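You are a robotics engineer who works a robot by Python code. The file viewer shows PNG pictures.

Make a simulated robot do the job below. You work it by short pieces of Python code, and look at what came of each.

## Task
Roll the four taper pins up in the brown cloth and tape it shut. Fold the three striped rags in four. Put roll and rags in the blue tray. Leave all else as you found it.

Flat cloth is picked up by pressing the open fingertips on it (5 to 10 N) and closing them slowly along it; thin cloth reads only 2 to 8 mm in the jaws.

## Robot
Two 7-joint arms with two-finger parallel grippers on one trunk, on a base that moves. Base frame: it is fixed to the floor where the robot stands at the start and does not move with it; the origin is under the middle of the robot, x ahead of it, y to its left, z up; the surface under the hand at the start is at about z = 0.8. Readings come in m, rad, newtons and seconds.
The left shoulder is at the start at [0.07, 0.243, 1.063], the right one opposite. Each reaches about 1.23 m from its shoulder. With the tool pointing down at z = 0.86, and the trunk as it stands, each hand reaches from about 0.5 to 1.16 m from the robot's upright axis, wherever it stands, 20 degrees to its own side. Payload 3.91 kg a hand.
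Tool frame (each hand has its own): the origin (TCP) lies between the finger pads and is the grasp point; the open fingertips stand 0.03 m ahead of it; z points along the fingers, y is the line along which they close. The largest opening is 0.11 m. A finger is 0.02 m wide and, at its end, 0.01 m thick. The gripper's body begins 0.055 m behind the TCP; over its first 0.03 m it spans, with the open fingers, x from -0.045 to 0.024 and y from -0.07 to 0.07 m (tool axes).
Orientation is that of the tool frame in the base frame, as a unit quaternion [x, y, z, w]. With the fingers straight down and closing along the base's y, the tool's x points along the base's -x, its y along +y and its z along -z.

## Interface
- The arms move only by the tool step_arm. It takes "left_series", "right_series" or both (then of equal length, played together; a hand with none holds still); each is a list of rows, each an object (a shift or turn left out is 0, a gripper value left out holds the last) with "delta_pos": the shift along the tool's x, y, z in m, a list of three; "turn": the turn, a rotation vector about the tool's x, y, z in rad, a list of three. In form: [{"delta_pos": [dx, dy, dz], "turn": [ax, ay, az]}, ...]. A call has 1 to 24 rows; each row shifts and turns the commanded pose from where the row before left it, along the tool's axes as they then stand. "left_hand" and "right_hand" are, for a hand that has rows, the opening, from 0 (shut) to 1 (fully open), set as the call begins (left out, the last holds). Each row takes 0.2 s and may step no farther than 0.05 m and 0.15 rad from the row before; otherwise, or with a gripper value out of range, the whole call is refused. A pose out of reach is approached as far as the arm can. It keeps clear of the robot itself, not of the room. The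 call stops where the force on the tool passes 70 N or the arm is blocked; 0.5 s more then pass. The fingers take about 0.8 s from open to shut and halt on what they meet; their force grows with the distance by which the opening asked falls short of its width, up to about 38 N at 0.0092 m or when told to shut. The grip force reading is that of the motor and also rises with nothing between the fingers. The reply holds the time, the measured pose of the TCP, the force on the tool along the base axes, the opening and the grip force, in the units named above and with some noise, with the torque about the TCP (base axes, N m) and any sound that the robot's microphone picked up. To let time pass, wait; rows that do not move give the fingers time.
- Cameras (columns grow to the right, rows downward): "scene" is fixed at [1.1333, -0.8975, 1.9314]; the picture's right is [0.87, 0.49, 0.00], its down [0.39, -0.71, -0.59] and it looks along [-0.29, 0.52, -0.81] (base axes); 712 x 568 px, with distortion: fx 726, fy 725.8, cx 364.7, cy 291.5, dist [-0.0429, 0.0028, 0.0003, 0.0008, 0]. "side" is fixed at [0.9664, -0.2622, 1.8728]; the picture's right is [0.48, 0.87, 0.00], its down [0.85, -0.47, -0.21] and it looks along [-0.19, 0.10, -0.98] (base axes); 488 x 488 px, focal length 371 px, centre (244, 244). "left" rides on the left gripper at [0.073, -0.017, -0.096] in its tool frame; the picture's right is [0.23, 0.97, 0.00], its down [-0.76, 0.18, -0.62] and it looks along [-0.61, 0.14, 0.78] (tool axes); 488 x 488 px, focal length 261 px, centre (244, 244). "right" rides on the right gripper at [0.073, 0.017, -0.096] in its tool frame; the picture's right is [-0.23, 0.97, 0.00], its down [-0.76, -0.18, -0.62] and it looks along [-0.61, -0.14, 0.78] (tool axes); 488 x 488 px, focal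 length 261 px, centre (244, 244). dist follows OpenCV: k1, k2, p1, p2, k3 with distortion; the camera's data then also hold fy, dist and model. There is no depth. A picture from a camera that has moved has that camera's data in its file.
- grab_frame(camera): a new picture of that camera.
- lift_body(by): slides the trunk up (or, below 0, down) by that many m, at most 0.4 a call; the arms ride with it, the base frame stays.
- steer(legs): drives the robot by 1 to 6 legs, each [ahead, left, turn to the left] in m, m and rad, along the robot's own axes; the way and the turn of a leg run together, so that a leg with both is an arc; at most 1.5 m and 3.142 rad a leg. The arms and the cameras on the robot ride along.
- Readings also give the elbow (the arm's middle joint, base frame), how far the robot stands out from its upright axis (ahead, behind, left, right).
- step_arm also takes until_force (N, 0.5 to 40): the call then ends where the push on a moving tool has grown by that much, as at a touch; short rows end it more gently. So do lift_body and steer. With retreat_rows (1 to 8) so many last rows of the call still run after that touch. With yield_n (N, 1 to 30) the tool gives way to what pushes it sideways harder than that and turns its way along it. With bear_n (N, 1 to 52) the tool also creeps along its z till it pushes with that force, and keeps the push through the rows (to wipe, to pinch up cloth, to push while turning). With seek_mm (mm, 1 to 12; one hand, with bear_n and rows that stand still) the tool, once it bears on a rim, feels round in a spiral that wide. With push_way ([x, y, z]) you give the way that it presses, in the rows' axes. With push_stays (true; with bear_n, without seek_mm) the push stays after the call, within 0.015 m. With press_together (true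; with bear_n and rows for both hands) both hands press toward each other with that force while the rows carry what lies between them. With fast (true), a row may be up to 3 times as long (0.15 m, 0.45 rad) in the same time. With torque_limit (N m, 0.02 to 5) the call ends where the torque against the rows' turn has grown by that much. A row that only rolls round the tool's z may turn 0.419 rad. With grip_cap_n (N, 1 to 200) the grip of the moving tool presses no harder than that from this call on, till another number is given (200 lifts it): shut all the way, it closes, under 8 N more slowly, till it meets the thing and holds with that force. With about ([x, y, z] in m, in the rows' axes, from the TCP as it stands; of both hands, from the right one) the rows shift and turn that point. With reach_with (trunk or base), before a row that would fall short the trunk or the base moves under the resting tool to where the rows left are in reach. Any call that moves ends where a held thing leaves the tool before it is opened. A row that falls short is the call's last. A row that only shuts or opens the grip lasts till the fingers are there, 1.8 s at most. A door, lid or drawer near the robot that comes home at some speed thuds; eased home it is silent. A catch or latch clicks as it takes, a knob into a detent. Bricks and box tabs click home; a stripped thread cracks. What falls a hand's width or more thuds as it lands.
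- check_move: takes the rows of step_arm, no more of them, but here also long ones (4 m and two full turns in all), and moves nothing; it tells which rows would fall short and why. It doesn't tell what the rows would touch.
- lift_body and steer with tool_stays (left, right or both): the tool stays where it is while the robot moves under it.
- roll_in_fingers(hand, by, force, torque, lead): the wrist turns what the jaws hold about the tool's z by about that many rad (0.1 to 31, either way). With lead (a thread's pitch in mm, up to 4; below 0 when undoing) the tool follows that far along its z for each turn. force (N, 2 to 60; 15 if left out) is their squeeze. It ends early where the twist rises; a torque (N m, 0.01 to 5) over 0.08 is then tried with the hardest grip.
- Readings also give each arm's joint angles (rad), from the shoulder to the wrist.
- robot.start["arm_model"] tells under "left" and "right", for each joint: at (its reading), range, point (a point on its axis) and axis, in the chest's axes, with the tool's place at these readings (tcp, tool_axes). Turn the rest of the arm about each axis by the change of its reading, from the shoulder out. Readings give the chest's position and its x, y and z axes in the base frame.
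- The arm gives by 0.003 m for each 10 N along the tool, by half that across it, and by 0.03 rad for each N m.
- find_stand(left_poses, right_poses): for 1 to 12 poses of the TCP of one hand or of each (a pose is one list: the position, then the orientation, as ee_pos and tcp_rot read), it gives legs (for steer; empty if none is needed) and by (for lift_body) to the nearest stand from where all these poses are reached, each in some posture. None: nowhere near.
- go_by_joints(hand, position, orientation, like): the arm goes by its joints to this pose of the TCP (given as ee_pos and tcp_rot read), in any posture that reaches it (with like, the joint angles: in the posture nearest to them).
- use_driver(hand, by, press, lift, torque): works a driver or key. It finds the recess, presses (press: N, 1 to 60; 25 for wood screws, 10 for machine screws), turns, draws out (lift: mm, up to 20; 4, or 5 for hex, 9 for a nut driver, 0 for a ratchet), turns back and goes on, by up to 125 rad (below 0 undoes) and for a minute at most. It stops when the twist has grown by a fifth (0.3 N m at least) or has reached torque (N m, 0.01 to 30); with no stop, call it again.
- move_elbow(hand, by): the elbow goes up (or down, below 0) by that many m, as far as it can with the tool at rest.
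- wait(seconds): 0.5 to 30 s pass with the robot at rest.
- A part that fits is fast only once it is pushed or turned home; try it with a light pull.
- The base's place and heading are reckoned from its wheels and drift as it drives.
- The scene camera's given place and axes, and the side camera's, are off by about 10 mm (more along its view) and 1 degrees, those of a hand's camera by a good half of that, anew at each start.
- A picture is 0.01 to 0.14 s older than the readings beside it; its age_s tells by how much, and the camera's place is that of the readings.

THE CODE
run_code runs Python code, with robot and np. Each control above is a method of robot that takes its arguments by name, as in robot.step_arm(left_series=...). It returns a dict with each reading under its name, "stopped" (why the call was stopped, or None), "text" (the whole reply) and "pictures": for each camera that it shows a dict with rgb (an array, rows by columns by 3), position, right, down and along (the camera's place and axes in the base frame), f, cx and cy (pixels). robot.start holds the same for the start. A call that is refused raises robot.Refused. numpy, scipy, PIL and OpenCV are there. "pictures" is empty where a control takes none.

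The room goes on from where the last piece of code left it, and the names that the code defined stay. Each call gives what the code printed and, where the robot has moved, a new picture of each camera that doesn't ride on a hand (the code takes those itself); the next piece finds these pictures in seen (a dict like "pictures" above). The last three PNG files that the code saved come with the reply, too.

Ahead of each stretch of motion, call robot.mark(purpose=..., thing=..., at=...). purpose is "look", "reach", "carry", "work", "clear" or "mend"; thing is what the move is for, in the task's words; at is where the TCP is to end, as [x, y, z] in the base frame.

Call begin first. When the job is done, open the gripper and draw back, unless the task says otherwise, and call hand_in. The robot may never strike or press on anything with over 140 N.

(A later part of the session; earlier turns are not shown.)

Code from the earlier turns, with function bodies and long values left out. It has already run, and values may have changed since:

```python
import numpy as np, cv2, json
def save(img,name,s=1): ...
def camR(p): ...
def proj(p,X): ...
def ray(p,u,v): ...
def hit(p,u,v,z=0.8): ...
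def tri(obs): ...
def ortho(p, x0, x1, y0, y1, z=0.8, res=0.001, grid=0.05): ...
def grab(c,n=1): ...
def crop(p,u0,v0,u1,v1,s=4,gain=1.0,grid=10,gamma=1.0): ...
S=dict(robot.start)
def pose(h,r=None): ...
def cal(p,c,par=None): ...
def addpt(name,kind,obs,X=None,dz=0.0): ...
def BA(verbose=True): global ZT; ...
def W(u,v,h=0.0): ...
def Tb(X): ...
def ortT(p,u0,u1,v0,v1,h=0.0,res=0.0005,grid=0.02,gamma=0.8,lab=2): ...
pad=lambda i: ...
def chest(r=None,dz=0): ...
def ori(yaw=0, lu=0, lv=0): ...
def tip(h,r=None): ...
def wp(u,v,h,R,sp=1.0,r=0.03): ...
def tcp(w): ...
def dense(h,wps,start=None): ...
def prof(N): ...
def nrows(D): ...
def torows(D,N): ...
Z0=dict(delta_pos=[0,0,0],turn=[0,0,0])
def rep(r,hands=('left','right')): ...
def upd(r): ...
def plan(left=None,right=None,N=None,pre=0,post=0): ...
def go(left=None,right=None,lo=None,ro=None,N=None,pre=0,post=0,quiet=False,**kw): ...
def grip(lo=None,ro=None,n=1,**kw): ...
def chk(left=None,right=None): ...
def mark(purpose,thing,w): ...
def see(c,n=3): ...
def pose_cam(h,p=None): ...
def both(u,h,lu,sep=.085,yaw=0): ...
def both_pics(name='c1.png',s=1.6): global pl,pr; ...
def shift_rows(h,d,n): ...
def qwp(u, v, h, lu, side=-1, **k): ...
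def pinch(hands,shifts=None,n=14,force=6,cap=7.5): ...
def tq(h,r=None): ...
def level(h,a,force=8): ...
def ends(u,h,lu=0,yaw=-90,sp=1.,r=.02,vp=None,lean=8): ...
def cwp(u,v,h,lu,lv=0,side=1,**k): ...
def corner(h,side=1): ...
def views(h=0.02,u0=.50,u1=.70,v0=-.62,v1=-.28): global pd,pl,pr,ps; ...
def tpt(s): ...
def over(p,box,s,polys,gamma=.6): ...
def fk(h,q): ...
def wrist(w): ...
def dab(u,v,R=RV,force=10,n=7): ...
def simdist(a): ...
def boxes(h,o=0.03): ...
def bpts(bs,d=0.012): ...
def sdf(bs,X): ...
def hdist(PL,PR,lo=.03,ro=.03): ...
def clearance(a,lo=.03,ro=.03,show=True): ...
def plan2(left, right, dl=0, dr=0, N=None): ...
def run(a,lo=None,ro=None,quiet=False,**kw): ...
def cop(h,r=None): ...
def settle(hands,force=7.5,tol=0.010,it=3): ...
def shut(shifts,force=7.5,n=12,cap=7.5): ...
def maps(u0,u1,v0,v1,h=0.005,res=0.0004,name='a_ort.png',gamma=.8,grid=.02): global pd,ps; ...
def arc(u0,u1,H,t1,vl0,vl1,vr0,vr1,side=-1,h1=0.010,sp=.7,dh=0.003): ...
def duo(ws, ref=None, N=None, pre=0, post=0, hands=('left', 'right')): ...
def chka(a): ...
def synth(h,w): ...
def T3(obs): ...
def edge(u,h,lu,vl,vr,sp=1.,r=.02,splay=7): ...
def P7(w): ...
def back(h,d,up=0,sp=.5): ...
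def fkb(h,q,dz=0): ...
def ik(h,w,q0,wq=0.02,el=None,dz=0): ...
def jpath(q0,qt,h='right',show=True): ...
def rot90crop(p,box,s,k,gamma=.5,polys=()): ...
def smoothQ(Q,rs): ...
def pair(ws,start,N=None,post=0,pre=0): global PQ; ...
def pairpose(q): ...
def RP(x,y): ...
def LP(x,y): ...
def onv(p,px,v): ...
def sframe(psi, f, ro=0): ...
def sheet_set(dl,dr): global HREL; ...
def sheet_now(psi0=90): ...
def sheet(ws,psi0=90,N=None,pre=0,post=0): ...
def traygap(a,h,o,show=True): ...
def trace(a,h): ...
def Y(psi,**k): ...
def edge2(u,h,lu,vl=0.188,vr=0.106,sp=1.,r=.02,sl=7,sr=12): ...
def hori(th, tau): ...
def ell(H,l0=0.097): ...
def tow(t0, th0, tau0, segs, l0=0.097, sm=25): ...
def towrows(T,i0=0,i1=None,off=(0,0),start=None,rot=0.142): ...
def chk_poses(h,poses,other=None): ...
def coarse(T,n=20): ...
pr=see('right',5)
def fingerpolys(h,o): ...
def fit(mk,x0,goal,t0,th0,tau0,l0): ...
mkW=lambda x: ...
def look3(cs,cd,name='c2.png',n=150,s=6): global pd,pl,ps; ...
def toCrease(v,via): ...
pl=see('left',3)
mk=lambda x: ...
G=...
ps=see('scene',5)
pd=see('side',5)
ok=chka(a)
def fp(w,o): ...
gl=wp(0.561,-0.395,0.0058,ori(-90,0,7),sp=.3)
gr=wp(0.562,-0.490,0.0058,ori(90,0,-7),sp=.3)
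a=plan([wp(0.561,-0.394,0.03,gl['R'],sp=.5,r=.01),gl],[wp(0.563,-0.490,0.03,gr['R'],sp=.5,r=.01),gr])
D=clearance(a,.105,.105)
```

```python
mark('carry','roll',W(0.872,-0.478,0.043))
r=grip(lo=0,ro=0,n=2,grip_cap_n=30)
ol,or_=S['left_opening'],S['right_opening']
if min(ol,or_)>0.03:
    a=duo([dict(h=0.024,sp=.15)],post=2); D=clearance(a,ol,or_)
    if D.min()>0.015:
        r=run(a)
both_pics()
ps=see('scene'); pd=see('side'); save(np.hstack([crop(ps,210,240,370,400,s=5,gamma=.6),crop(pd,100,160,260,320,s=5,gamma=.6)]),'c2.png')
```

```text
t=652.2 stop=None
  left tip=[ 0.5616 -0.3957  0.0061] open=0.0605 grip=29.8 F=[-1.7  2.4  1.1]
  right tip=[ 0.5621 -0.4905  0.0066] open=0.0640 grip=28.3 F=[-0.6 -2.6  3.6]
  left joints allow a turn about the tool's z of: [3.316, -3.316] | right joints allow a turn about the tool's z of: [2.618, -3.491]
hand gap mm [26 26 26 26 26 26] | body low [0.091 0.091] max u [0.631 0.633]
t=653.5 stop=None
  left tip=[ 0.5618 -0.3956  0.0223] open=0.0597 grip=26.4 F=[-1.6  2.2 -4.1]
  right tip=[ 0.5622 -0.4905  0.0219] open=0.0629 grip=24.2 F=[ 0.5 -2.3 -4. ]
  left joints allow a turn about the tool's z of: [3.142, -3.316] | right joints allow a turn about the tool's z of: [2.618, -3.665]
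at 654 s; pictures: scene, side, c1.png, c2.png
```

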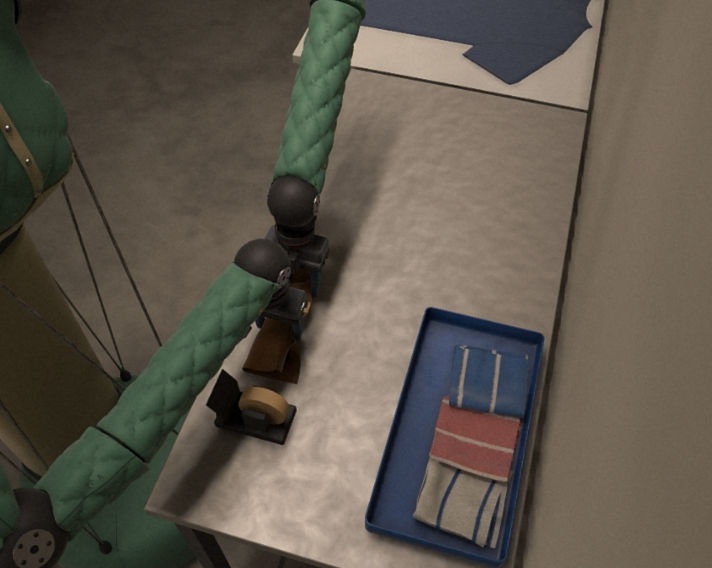

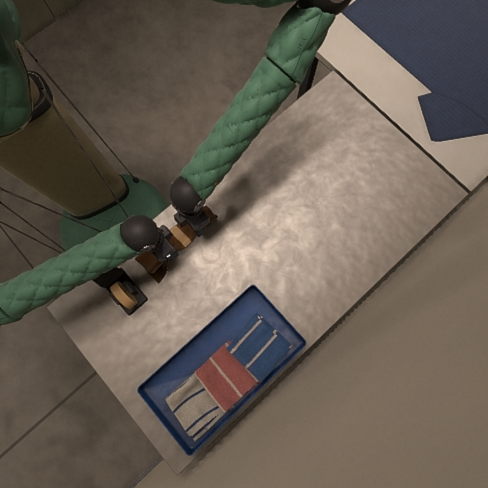

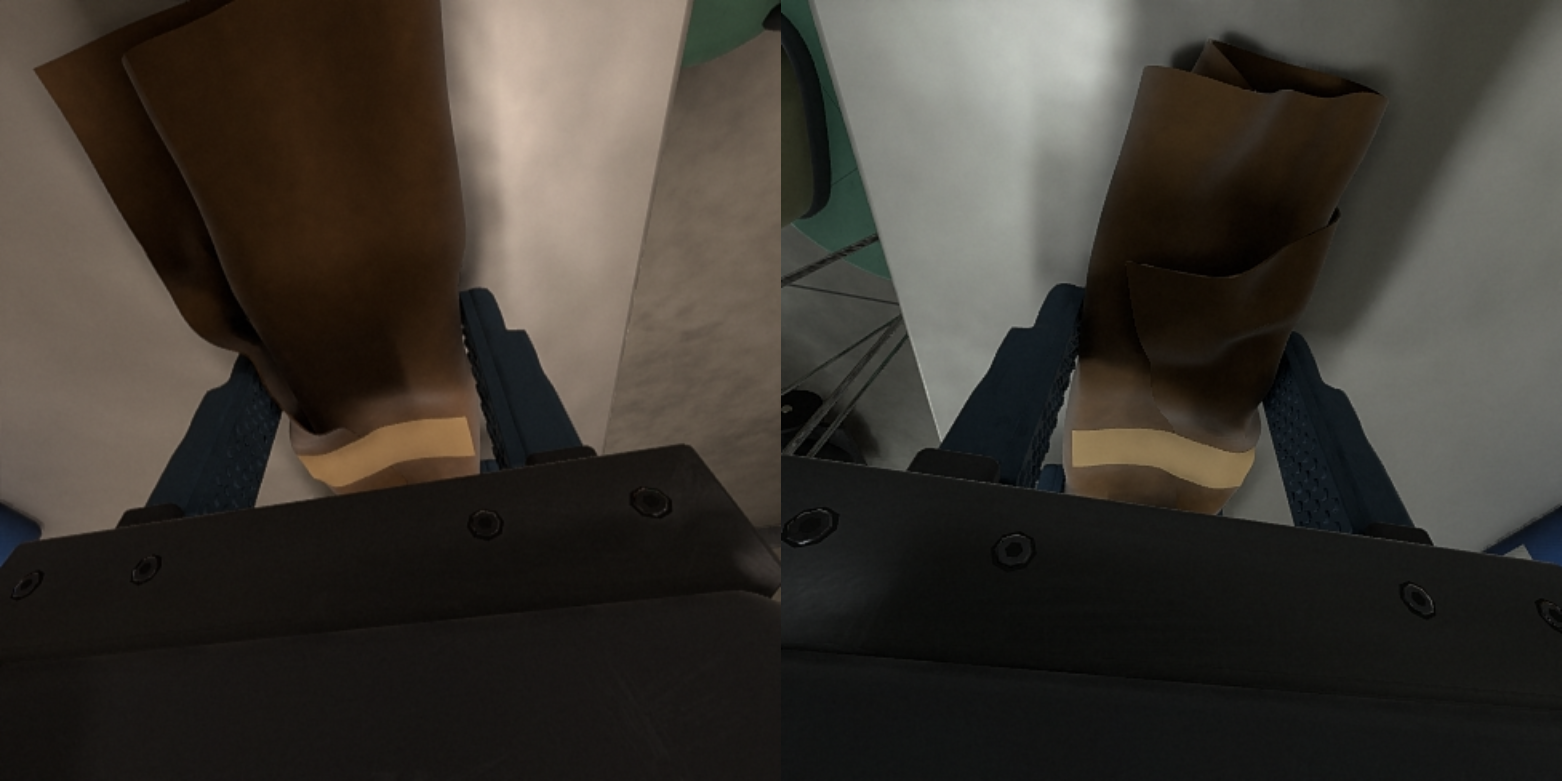

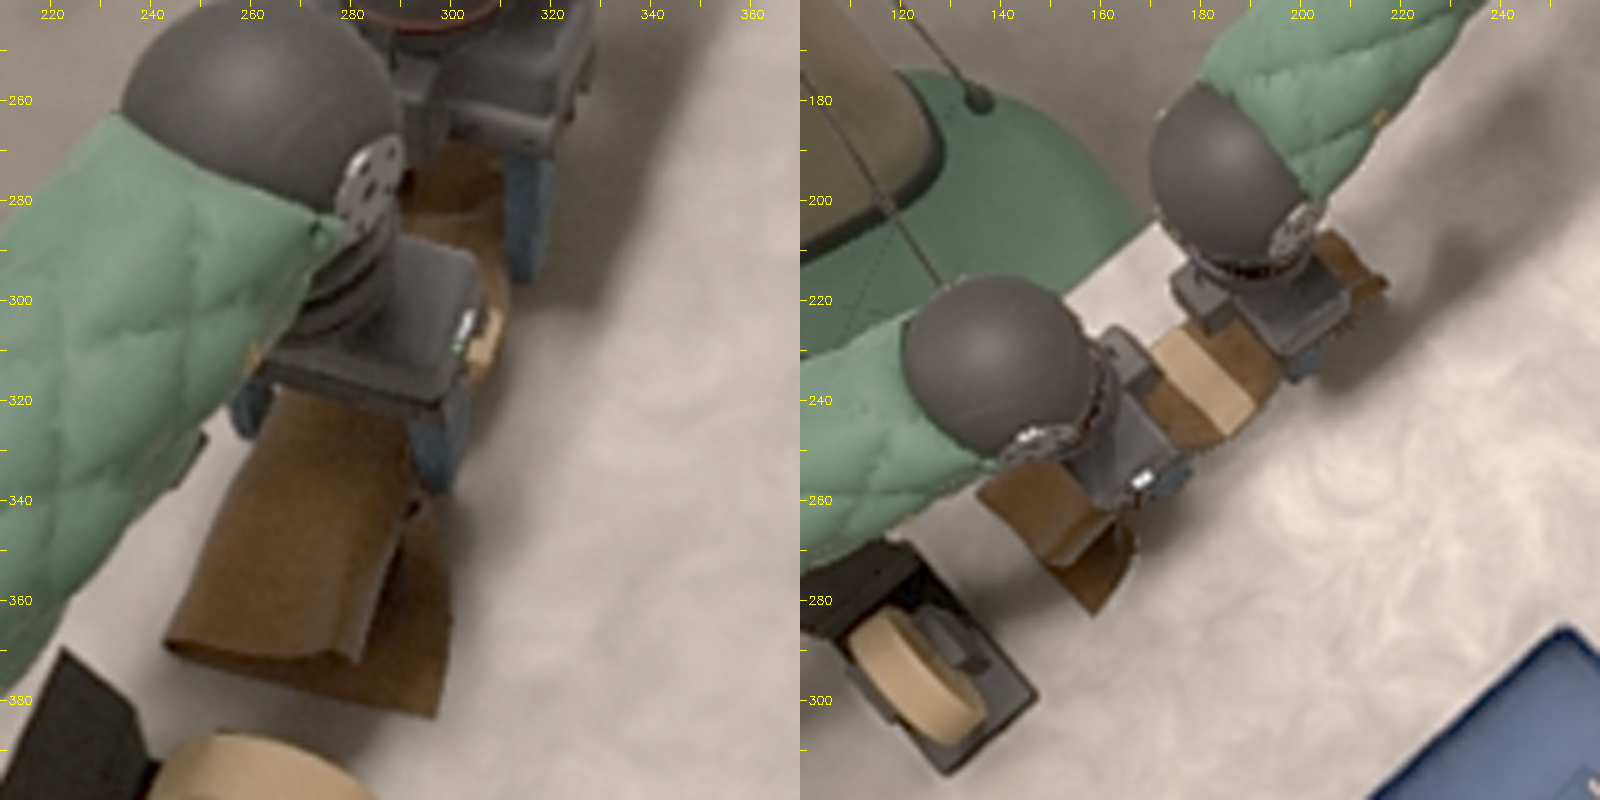

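```python
a=duo([dict(u=0.66,v=-0.448,h=0.045,sp=.45,r=.04),dict(u=0.76,v=-0.51,h=0.112,sp=.5,r=.04),dict(u=0.874,v=-0.53,h=0.108,sp=.45,r=.015),dict(h=0.08,sp=.3)])
ok=chka(a); D=clearance(a,.06,.063); G1=traygap(a,'left',.06); G2=traygap(a,'right',.063)
if ok and D.min()>0.015 and min(G1.min(),G2.min())>0.02:
    r=run(a,lo=0,ro=0,grip_cap_n=32)
    pr=see('right'); pl=see('left')
    tr_=[([W(.816,-.383,.044),W(1.025,-.383,.044),W(1.025,-.791,.044),W(.816,-.791,.044)],(0,255,0))]
    rim=[([W(.816,v,.044) for v in np.linspace(-.383,-.62,20)],(0,255,0))]; rimL=[([W(.816,v,.044) for v in np.linspace(-.42,-.79,20)],(0,255,0))]
    save(np.hstack([over(pr,(0,0,488,360),2,rim),over(pl,(0,0,488,360),2,rimL)]),'c1.png')
```

```text
19 rows: every row is in reach
hand gap mm [26 26 26 26 26 26 26 26 26 26 26 26 26 26 26 26 26 26 26] | body low [0.106 0.106] max u [0.943 0.945]
tray/wall gap mm [181 165 149 134 117 100  84  72  64  61  61  64  65  64  63  62  56  43  38]
tray/wall gap mm [179 163 147 132 115  98  82  70  62  59  60  63  64  64  63  62  56  43  37]
t=656.5 stop=stopped in row 11 (left hand): the held thing left the tool; the commanded pose is now the measured one
  left tip=[ 0.744  -0.4509  0.1012] open=0.0289 grip=0.1 F=[-0.4  0.3 -0.9]
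  right tip=[ 0.7437 -0.5469  0.1018] open=0.0267 grip=0.0 F=[-0.9 -0.4 -0.3]
  left joints allow a turn about the tool's z of: [2.793, -3.316] | right joints allow a turn about the tool's z of: [2.618, -2.793] | stopped in row 11 (left hand): the held thing left the tool; the commanded pose is now the measured one
at 657 s; pictures: scene, side, c1.png
```

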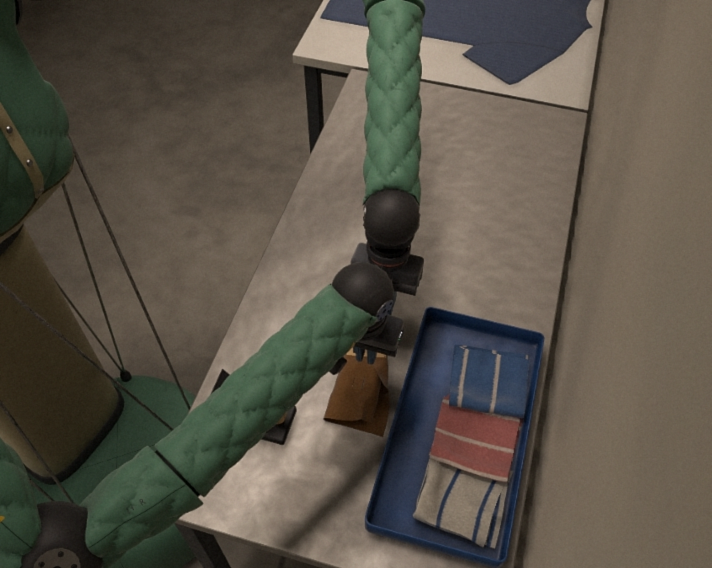

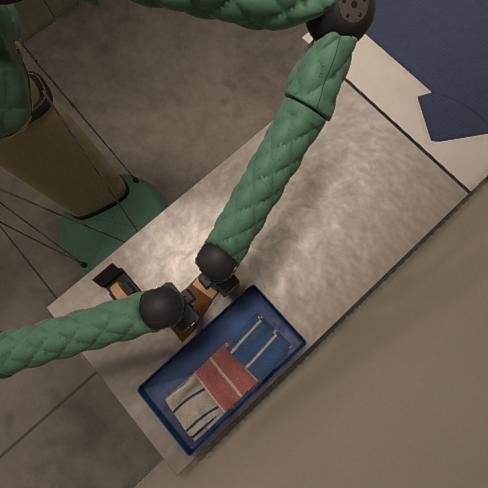

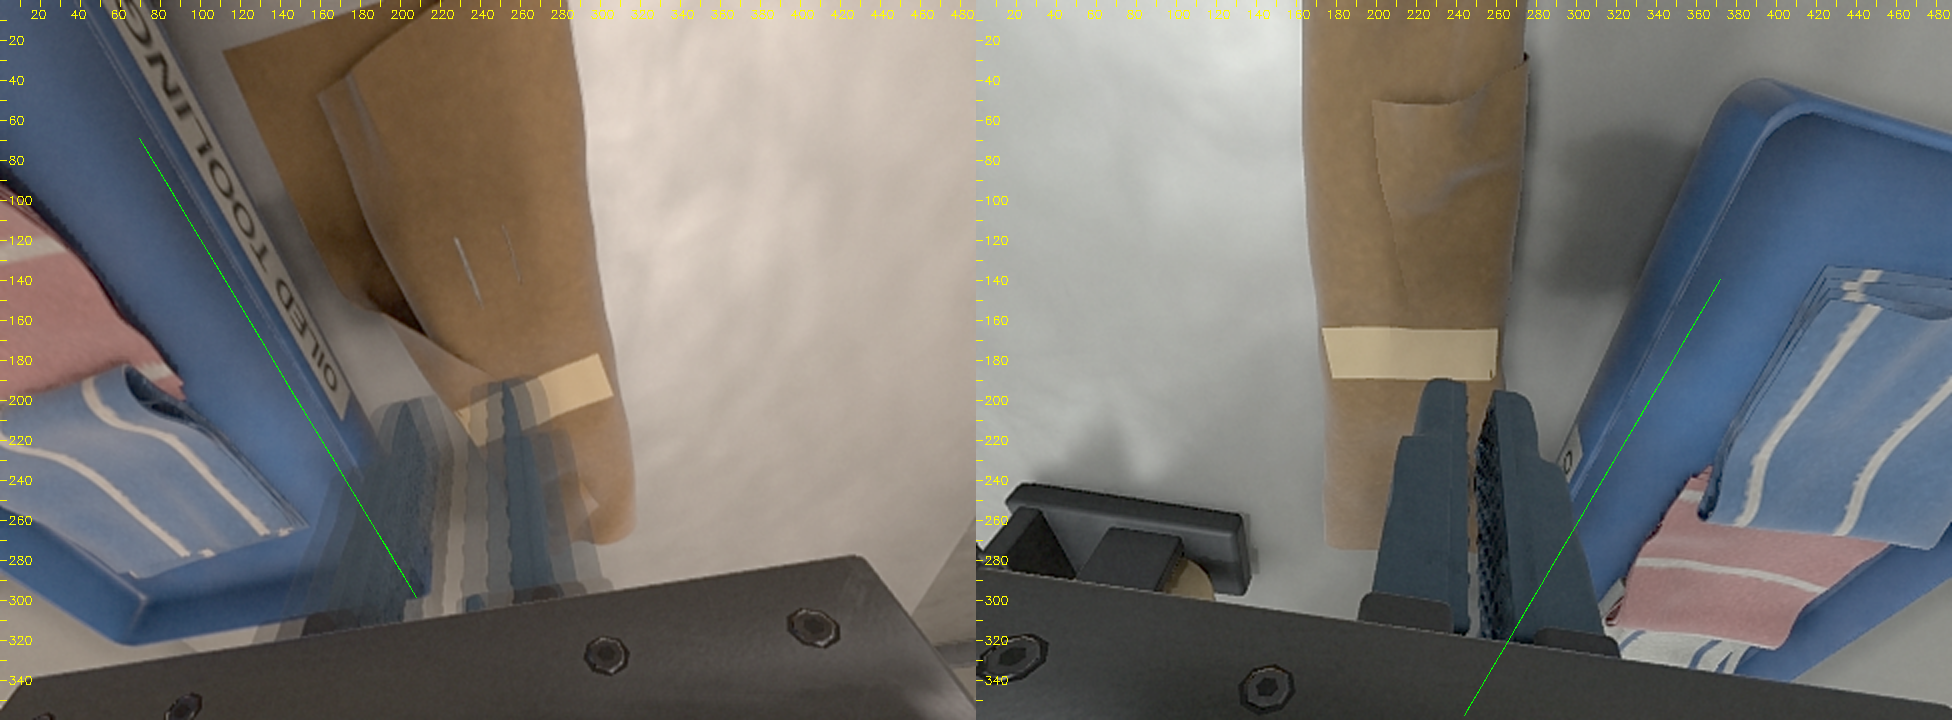

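```python
print(r['text'][-900:])
ps=see('scene',5); pd=see('side',5); pr=see('right',5); pl=see('left',5)
save(np.hstack([crop(pr,60,0,400,320,s=2.7,gamma=.6),crop(pl,80,0,420,320,s=2.7,gamma=.6)]),'c1.png')
save(np.vstack([ortT(ps,0.62,0.84,-0.70,-0.30,h=.012,res=.0003),ortT(pd,0.62,0.84,-0.70,-0.30,h=.012,res=.0003)]),'c2.png')
save(np.vstack([ortT(pr,0.62,0.84,-0.70,-0.30,h=.018,res=.0003),ortT(pl,0.62,0.84,-0.70,-0.30,h=.018,res=.0003)]),'a_ort.png')
```

```text
oint angles: [1.145, 1.089, -1.801, 2.039, 1.107, -1.016, -0.29]
left_elbow: [0.567, 0.124, 1.347]
right_ee_pos: [0.8478, -0.3707, 0.9285]
right_tcp_rot: [0.779, -0.623, -0.048, -0.039]
right_ft_force: [-0.8, -0.6, -0.3]
right_ft_torque: [0.07, -0.1, 0.0]
right_opening: 0.0267
right_finger_force: 0.0
right_joint angles: [0.773, 0.173, -1.323, 1.658, 0.84, -1.566, -0.443]
right_elbow: [0.708, -0.879, 1.093]
left joints allow a turn about the tool's z of: [2.793, -3.316]
right joints allow a turn about the tool's z of: [2.618, -2.793]
trunk travel left (down, up): [-0.917, 0.023]
robot x, y, heading: [0.2536, -0.5847, 0.012]
stands out: [0.66, 0.27, 0.8, 0.37]
chest position: [0.2632, -0.5785, 1.471]
chest axes: [[0.9999, 0.0118, -0.008], [-0.0119, 0.9999, -0.004], [0.0079, 0.0041, 1.0]]
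stopped in row 11 (left hand): the held thing left the tool; the commanded pose is now the measured one
at 657 s; pictures: c1.png, c2.png, a_ort.png
```

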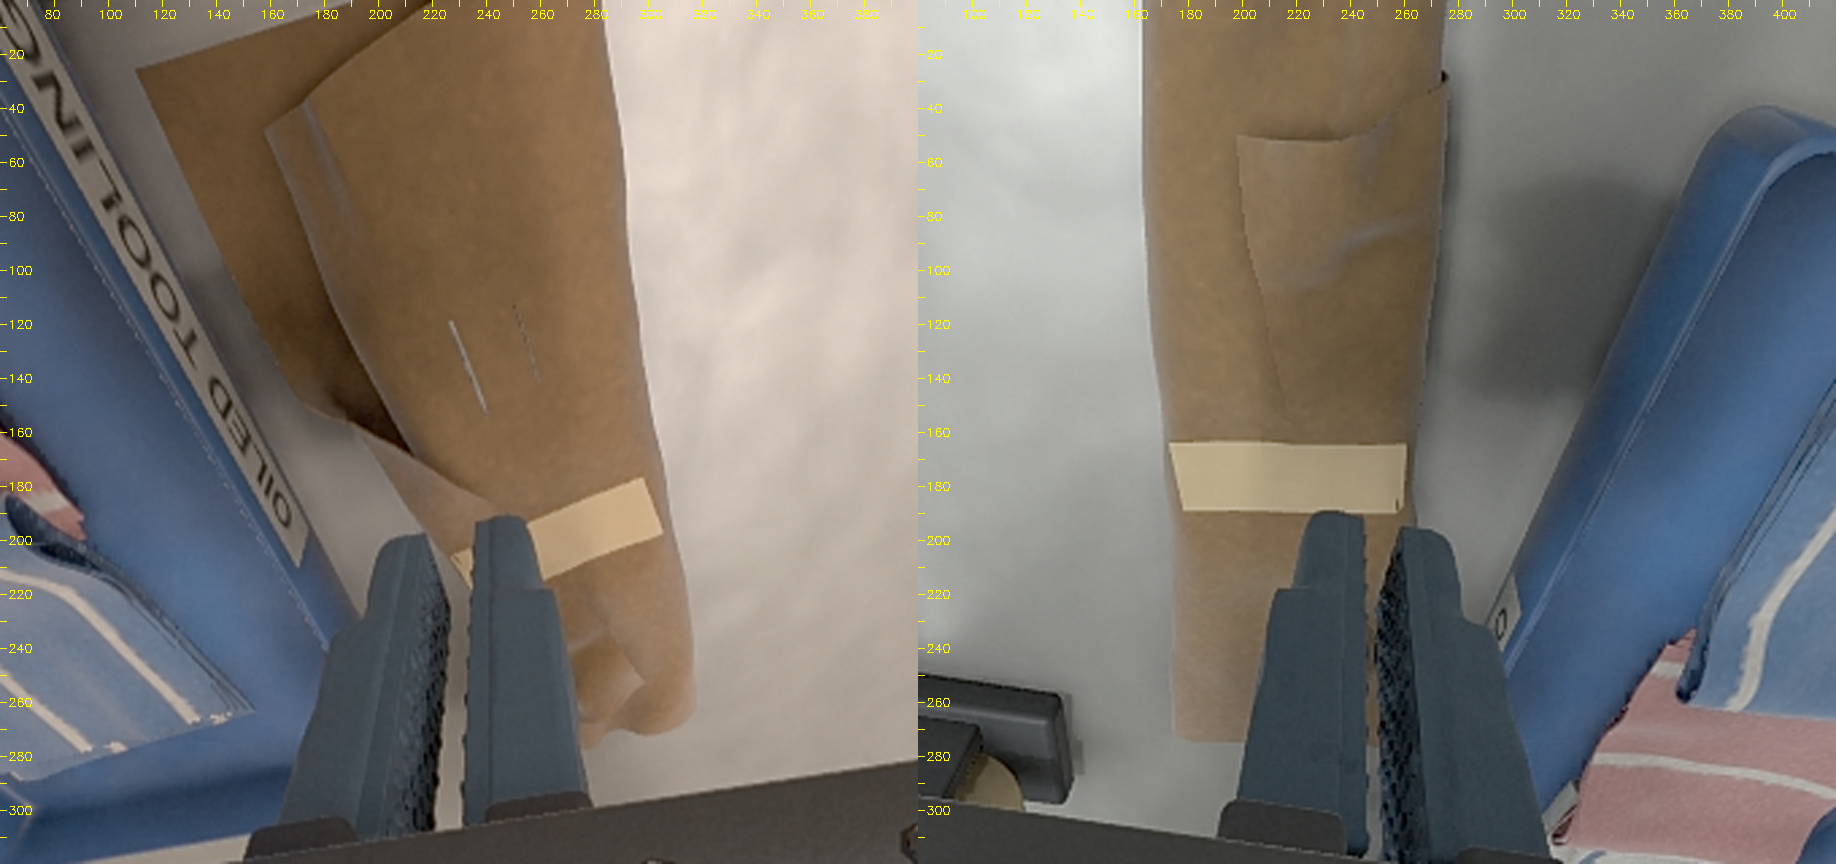

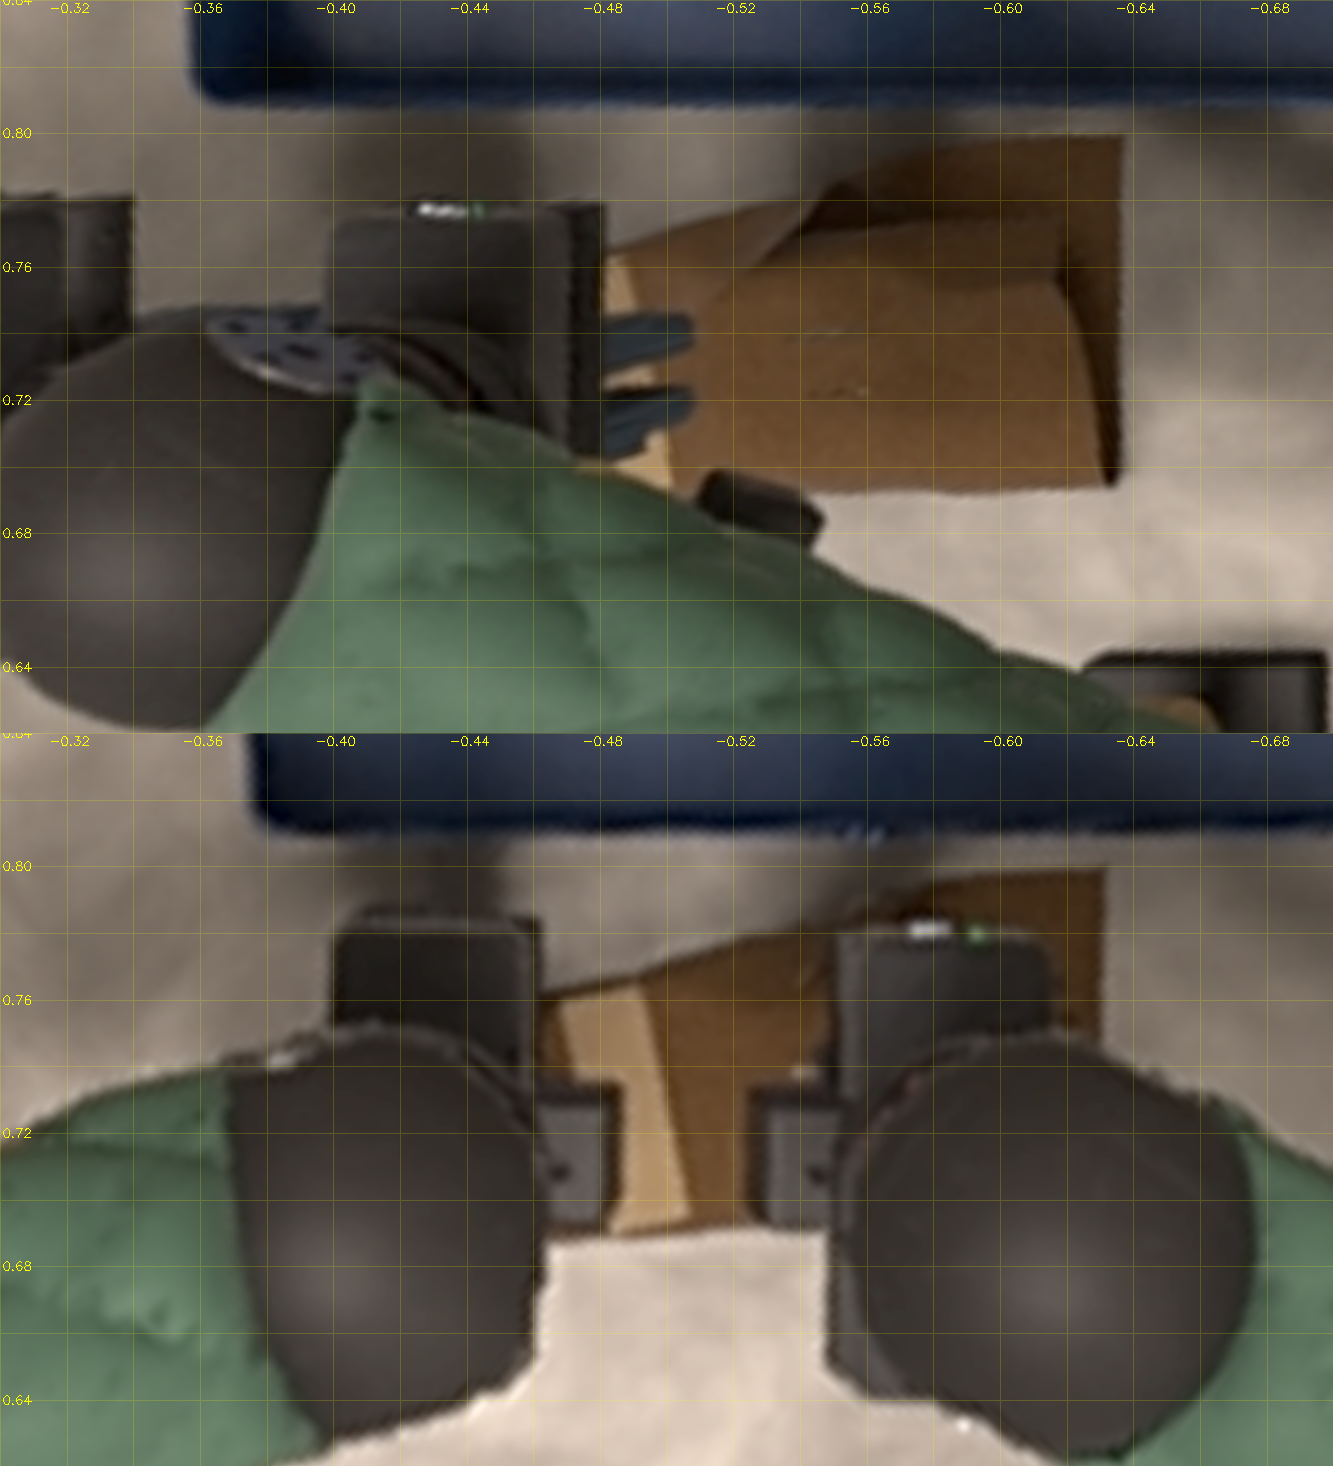

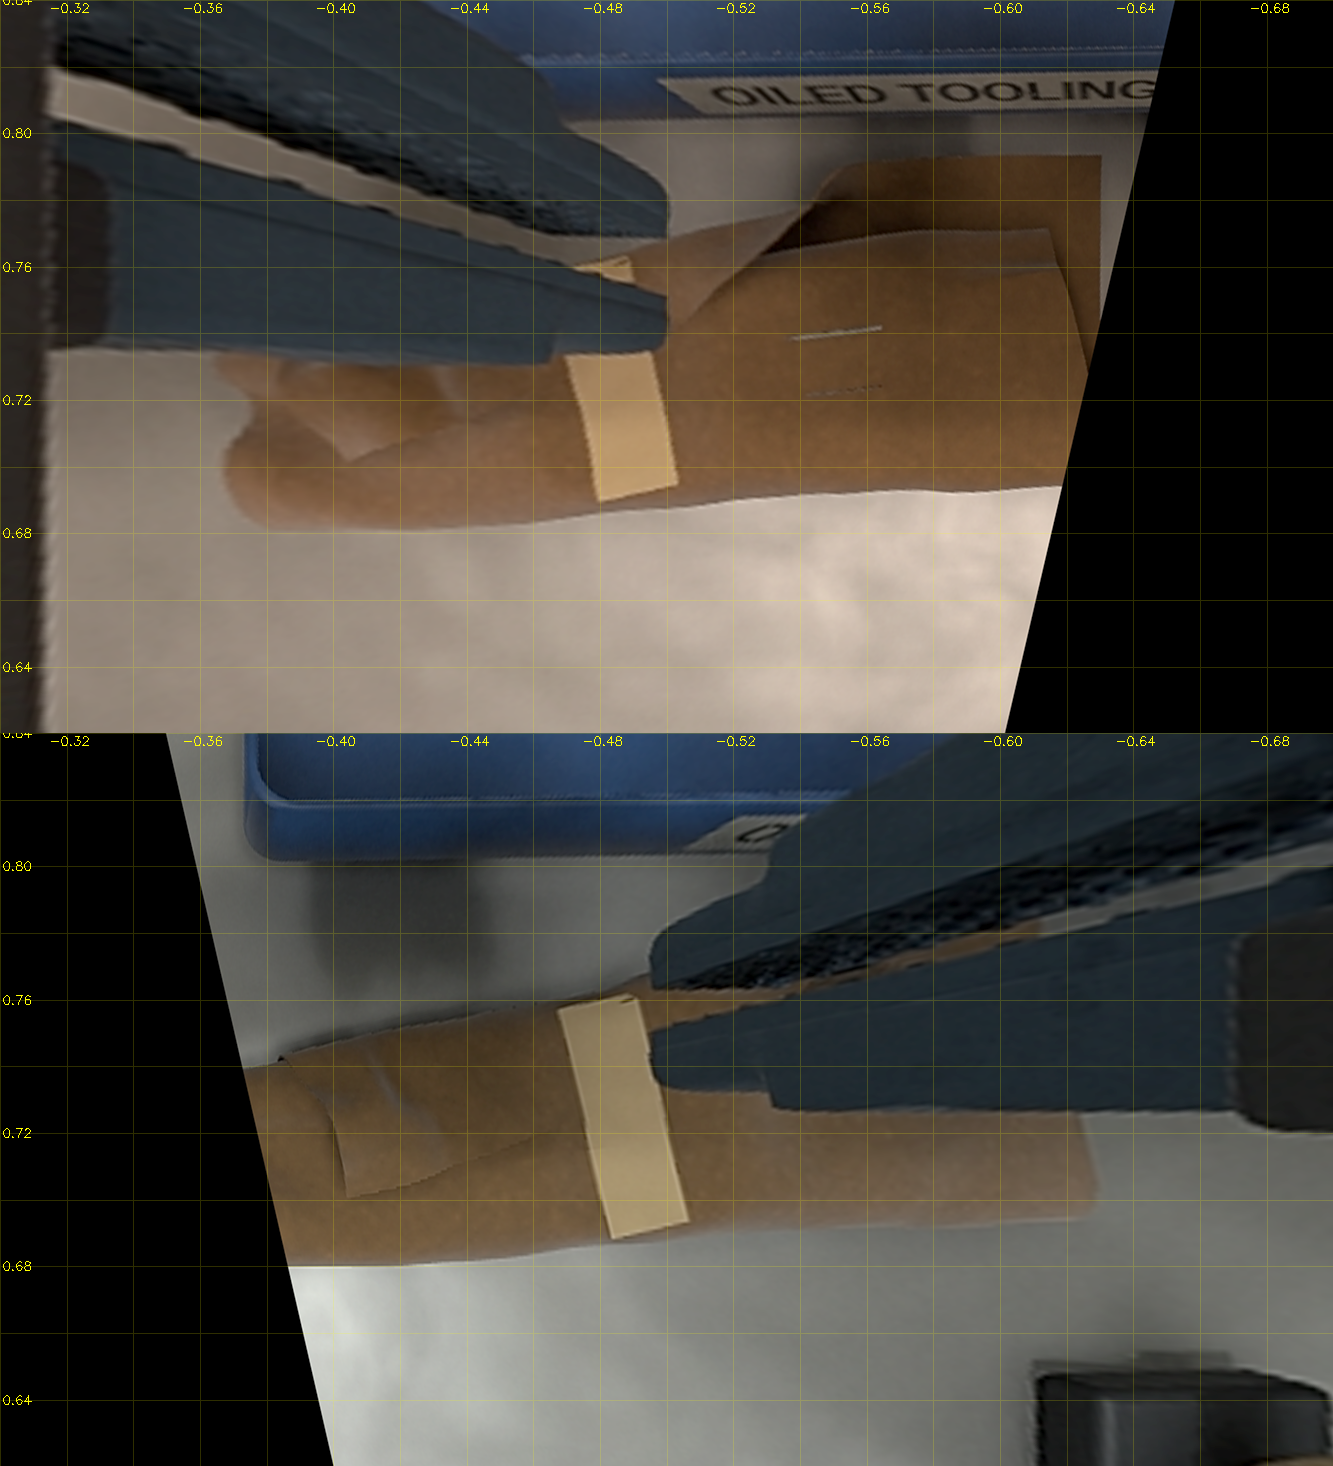

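```python
c_,s_=np.cos(np.radians(97)),np.sin(np.radians(97))
RLr=ori(-83,6*c_,6*s_); RRr=ori(97,-6*c_,-6*s_)
gl=wp(0.7185,-0.436,0.0049,RLr,sp=.25); gr=wp(0.7335,-0.540,0.0049,RRr,sp=.25)
a=plan([wp(0.7185,-0.436,0.075,RLr,sp=.22,r=.012),wp(0.7185,-0.436,0.03,RLr,sp=.5,r=.01),gl],[wp(0.7345,-0.540,0.075,RRr,sp=.22,r=.012),wp(0.7345,-0.540,0.03,RRr,sp=.5,r=.01),gr])
ok=chka(a); D=clearance(a,.108,.108); G1=traygap(a,'left',.108); G2=traygap(a,'right',.108)
print(trace(a,'left').round(3)[:,2])
save(np.hstack([over(pr,(60,0,400,320),2.5,fp(gr,.108)+fp(gl,.108)),over(pl,(80,0,420,320),2.5,fp(gl,.108)+fp(gr,.108))]),'c1.png')
```

```text
9 rows: every row is in reach
hand gap mm [28 29 29 31 34 34 33 33 33] | body low [0.087 0.087] max u [0.811 0.813]
tray/wall gap mm [52 47 43 41 31 28 23 22 22]
tray/wall gap mm [51 44 36 26 12 12  6  6  6]
[0.097 0.091 0.084 0.077 0.058 0.036 0.021 0.01  0.005]
at 657 s; pictures: scene, side, c1.png
```

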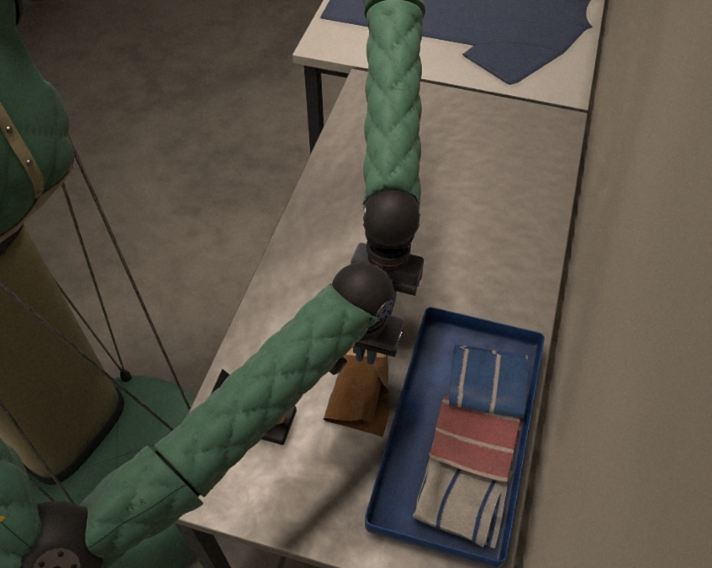

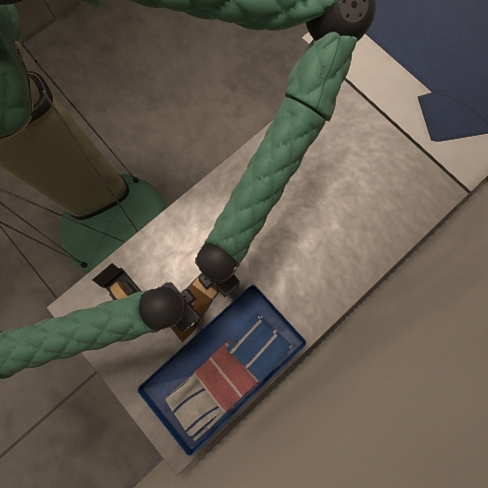

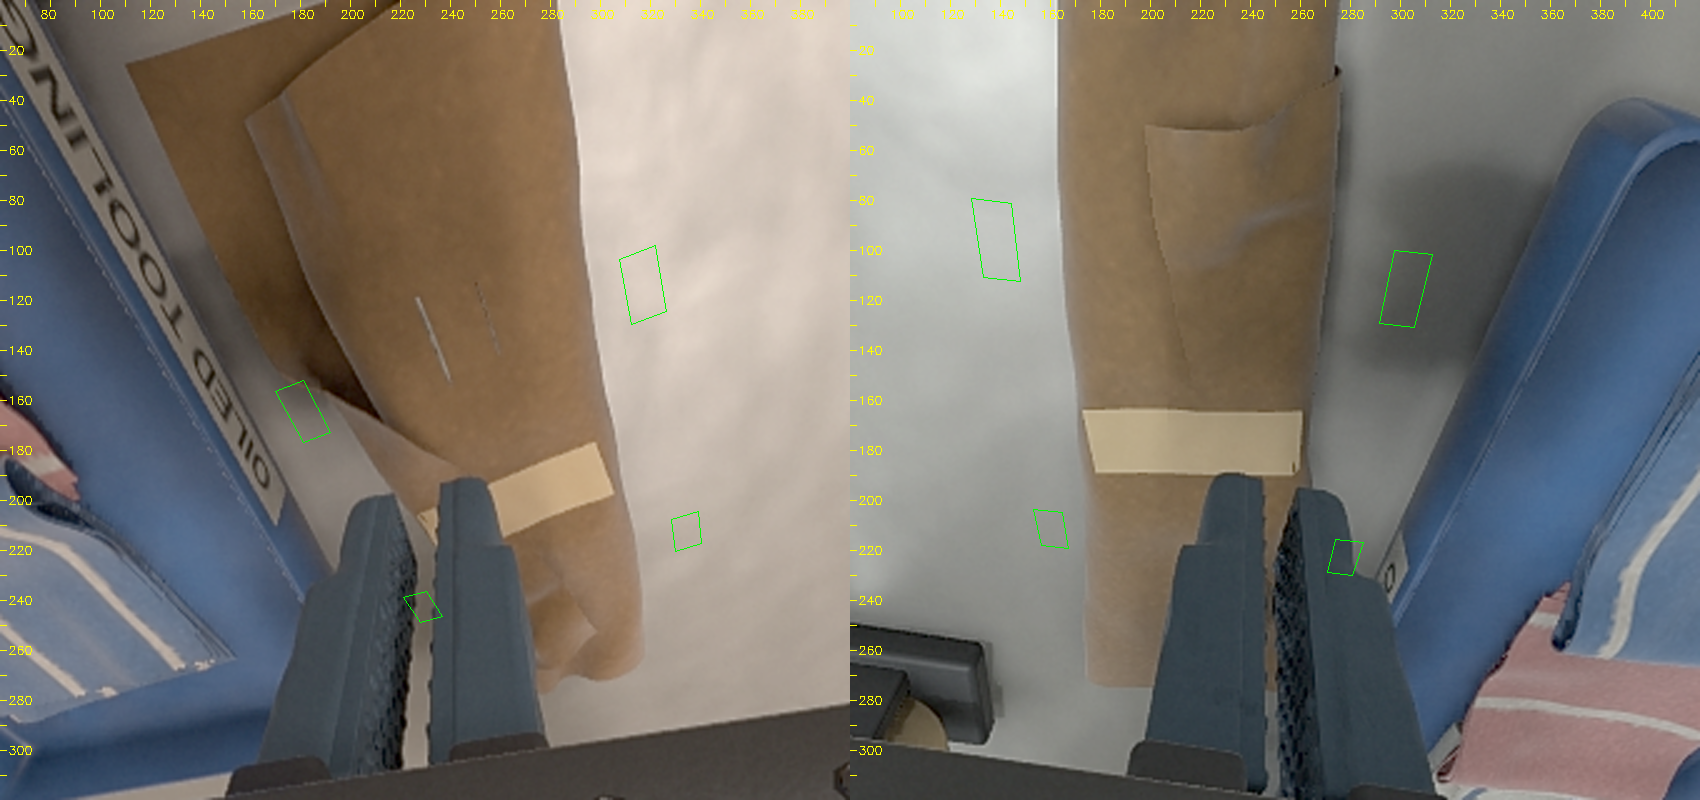

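```python
def cam_u(p): return Tb(p['position'])
for nm,p,ub,ut in (('r',pr,0.8045,0.8235),('l',pl,0.8022,0.8195)):
    c=cam_u(p); f=lambda u,h:c[0]+(u-c[0])*(c[2]-h)/(c[2]-0.018)
    print(nm,c.round(3),'foot',round(f(ub,0.003),4),'rim top at h .040/.044',round(f(ut,.040),4),round(f(ut,.044),4))
save(np.vstack([ortT(pr,0.79,0.84,-0.66,-0.36,h=.044,res=.0002,grid=.01),ortT(pl,0.79,0.84,-0.66,-0.36,h=.044,res=.0002,grid=.01),ortT(pd,0.79,0.84,-0.66,-0.36,h=.044,res=.0002,grid=.01),ortT(ps,0.79,0.84,-0.66,-0.36,h=.044,res=.0002,grid=.01)]),'c1.png')
```

```text
r [ 0.72  -0.634  0.217] foot 0.8108 rim top at h .040/.044 0.8121 0.81
l [ 0.726 -0.367  0.209] foot 0.8082 rim top at h .040/.044 0.8087 0.8068
at 657 s; pictures: c1.png
```

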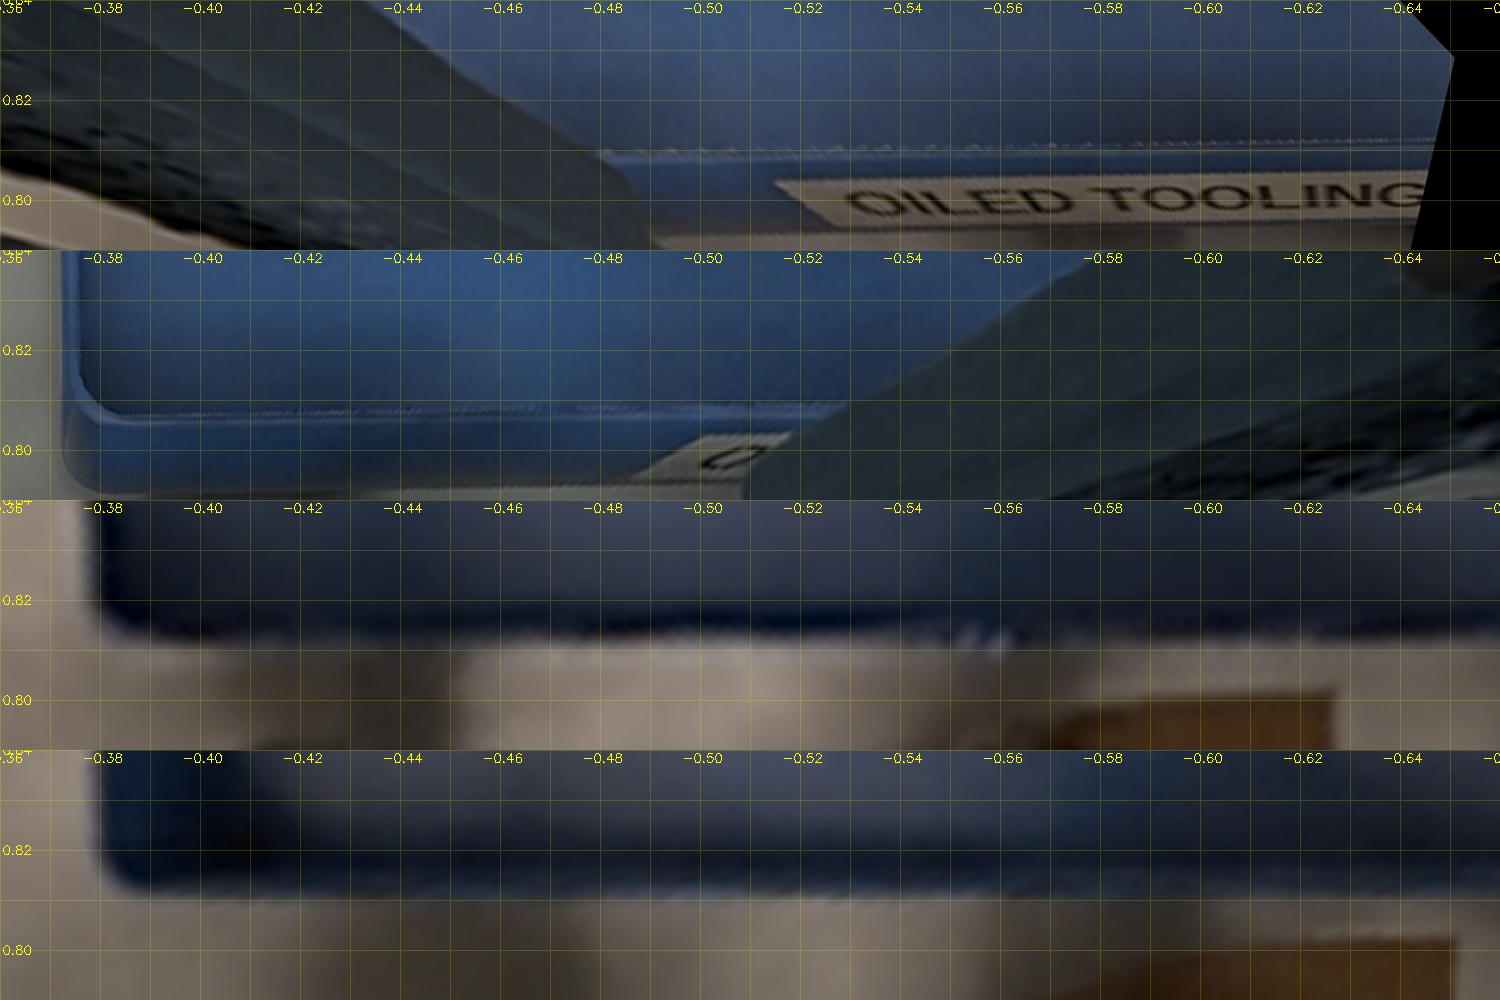

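```python
gl=wp(0.7180,-0.436,0.0049,RLr,sp=.25); gr=wp(0.7325,-0.540,0.0049,RRr,sp=.25)
a=plan([wp(0.718,-0.436,0.075,RLr,sp=.22,r=.012),wp(0.718,-0.436,0.03,RLr,sp=.5,r=.01),gl],[wp(0.7325,-0.540,0.075,RRr,sp=.22,r=.012),wp(0.7325,-0.540,0.03,RRr,sp=.5,r=.01),gr])
D=clearance(a,.102,.102); G2=traygap(a,'right',.102)
if D.min()>0.02 and G2.min()>0.008:
    mark('mend','roll',W(0.718,-0.433,0.035))
    r=run(a,lo=0.10,ro=0.102)
    if not r['stopped'] and abs(S['left_ft_force'][2])<7 and abs(S['right_ft_force'][2])<7:
        r=grip(lo=0,ro=0,n=2,grip_cap_n=14)
        r=grip(lo=0,ro=0,n=5,grip_cap_n=200)
    both_pics()
```

```text
hand gap mm [28 29 29 31 34 34 33 33 33] | body low [0.087 0.087] max u [0.81  0.812]
tray/wall gap mm [52 45 38 29 17 17 11 10 10]
t=659.5 stop=None
  left tip=[ 0.7184 -0.4358  0.0052] open=0.1002 grip=0.0 F=[-0.2  0.3 -0.2]
  right tip=[ 0.7329 -0.5398  0.0047] open=0.1023 grip=0.0 F=[-1.2 -0.1 -0.3]
  left joints allow a turn about the tool's z of: [3.142, -3.316] | right joints allow a turn about the tool's z of: [2.793, -2.618]
t=663.4 stop=None
  left tip=[ 0.7184 -0.4358  0.0048] open=0.0594 grip=10.7 F=[ 0.  1. -1.]
  right tip=[ 0.7325 -0.5399  0.0047] open=0.0629 grip=11.1 F=[-1.7 -2.2 -0.1]
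  left joints allow a turn about the tool's z of: [3.142, -3.316] | right joints allow a turn about the tool's z of: [2.793, -2.618]
t=664.5 stop=None
  left tip=[ 0.7183 -0.4357  0.0048] open=0.0581 grip=37.1 F=[ 1.   1.6 -0.6]
  right tip=[ 0.7323 -0.54    0.0046] open=0.0621 grip=37.0 F=[-1.9 -2.  -0.2]
  left joints allow a turn about the tool's z of: [3.142, -3.316] | right joints allow a turn about the tool's z of: [2.793, -2.618]
at 665 s; pictures: scene, side, c1.png
```

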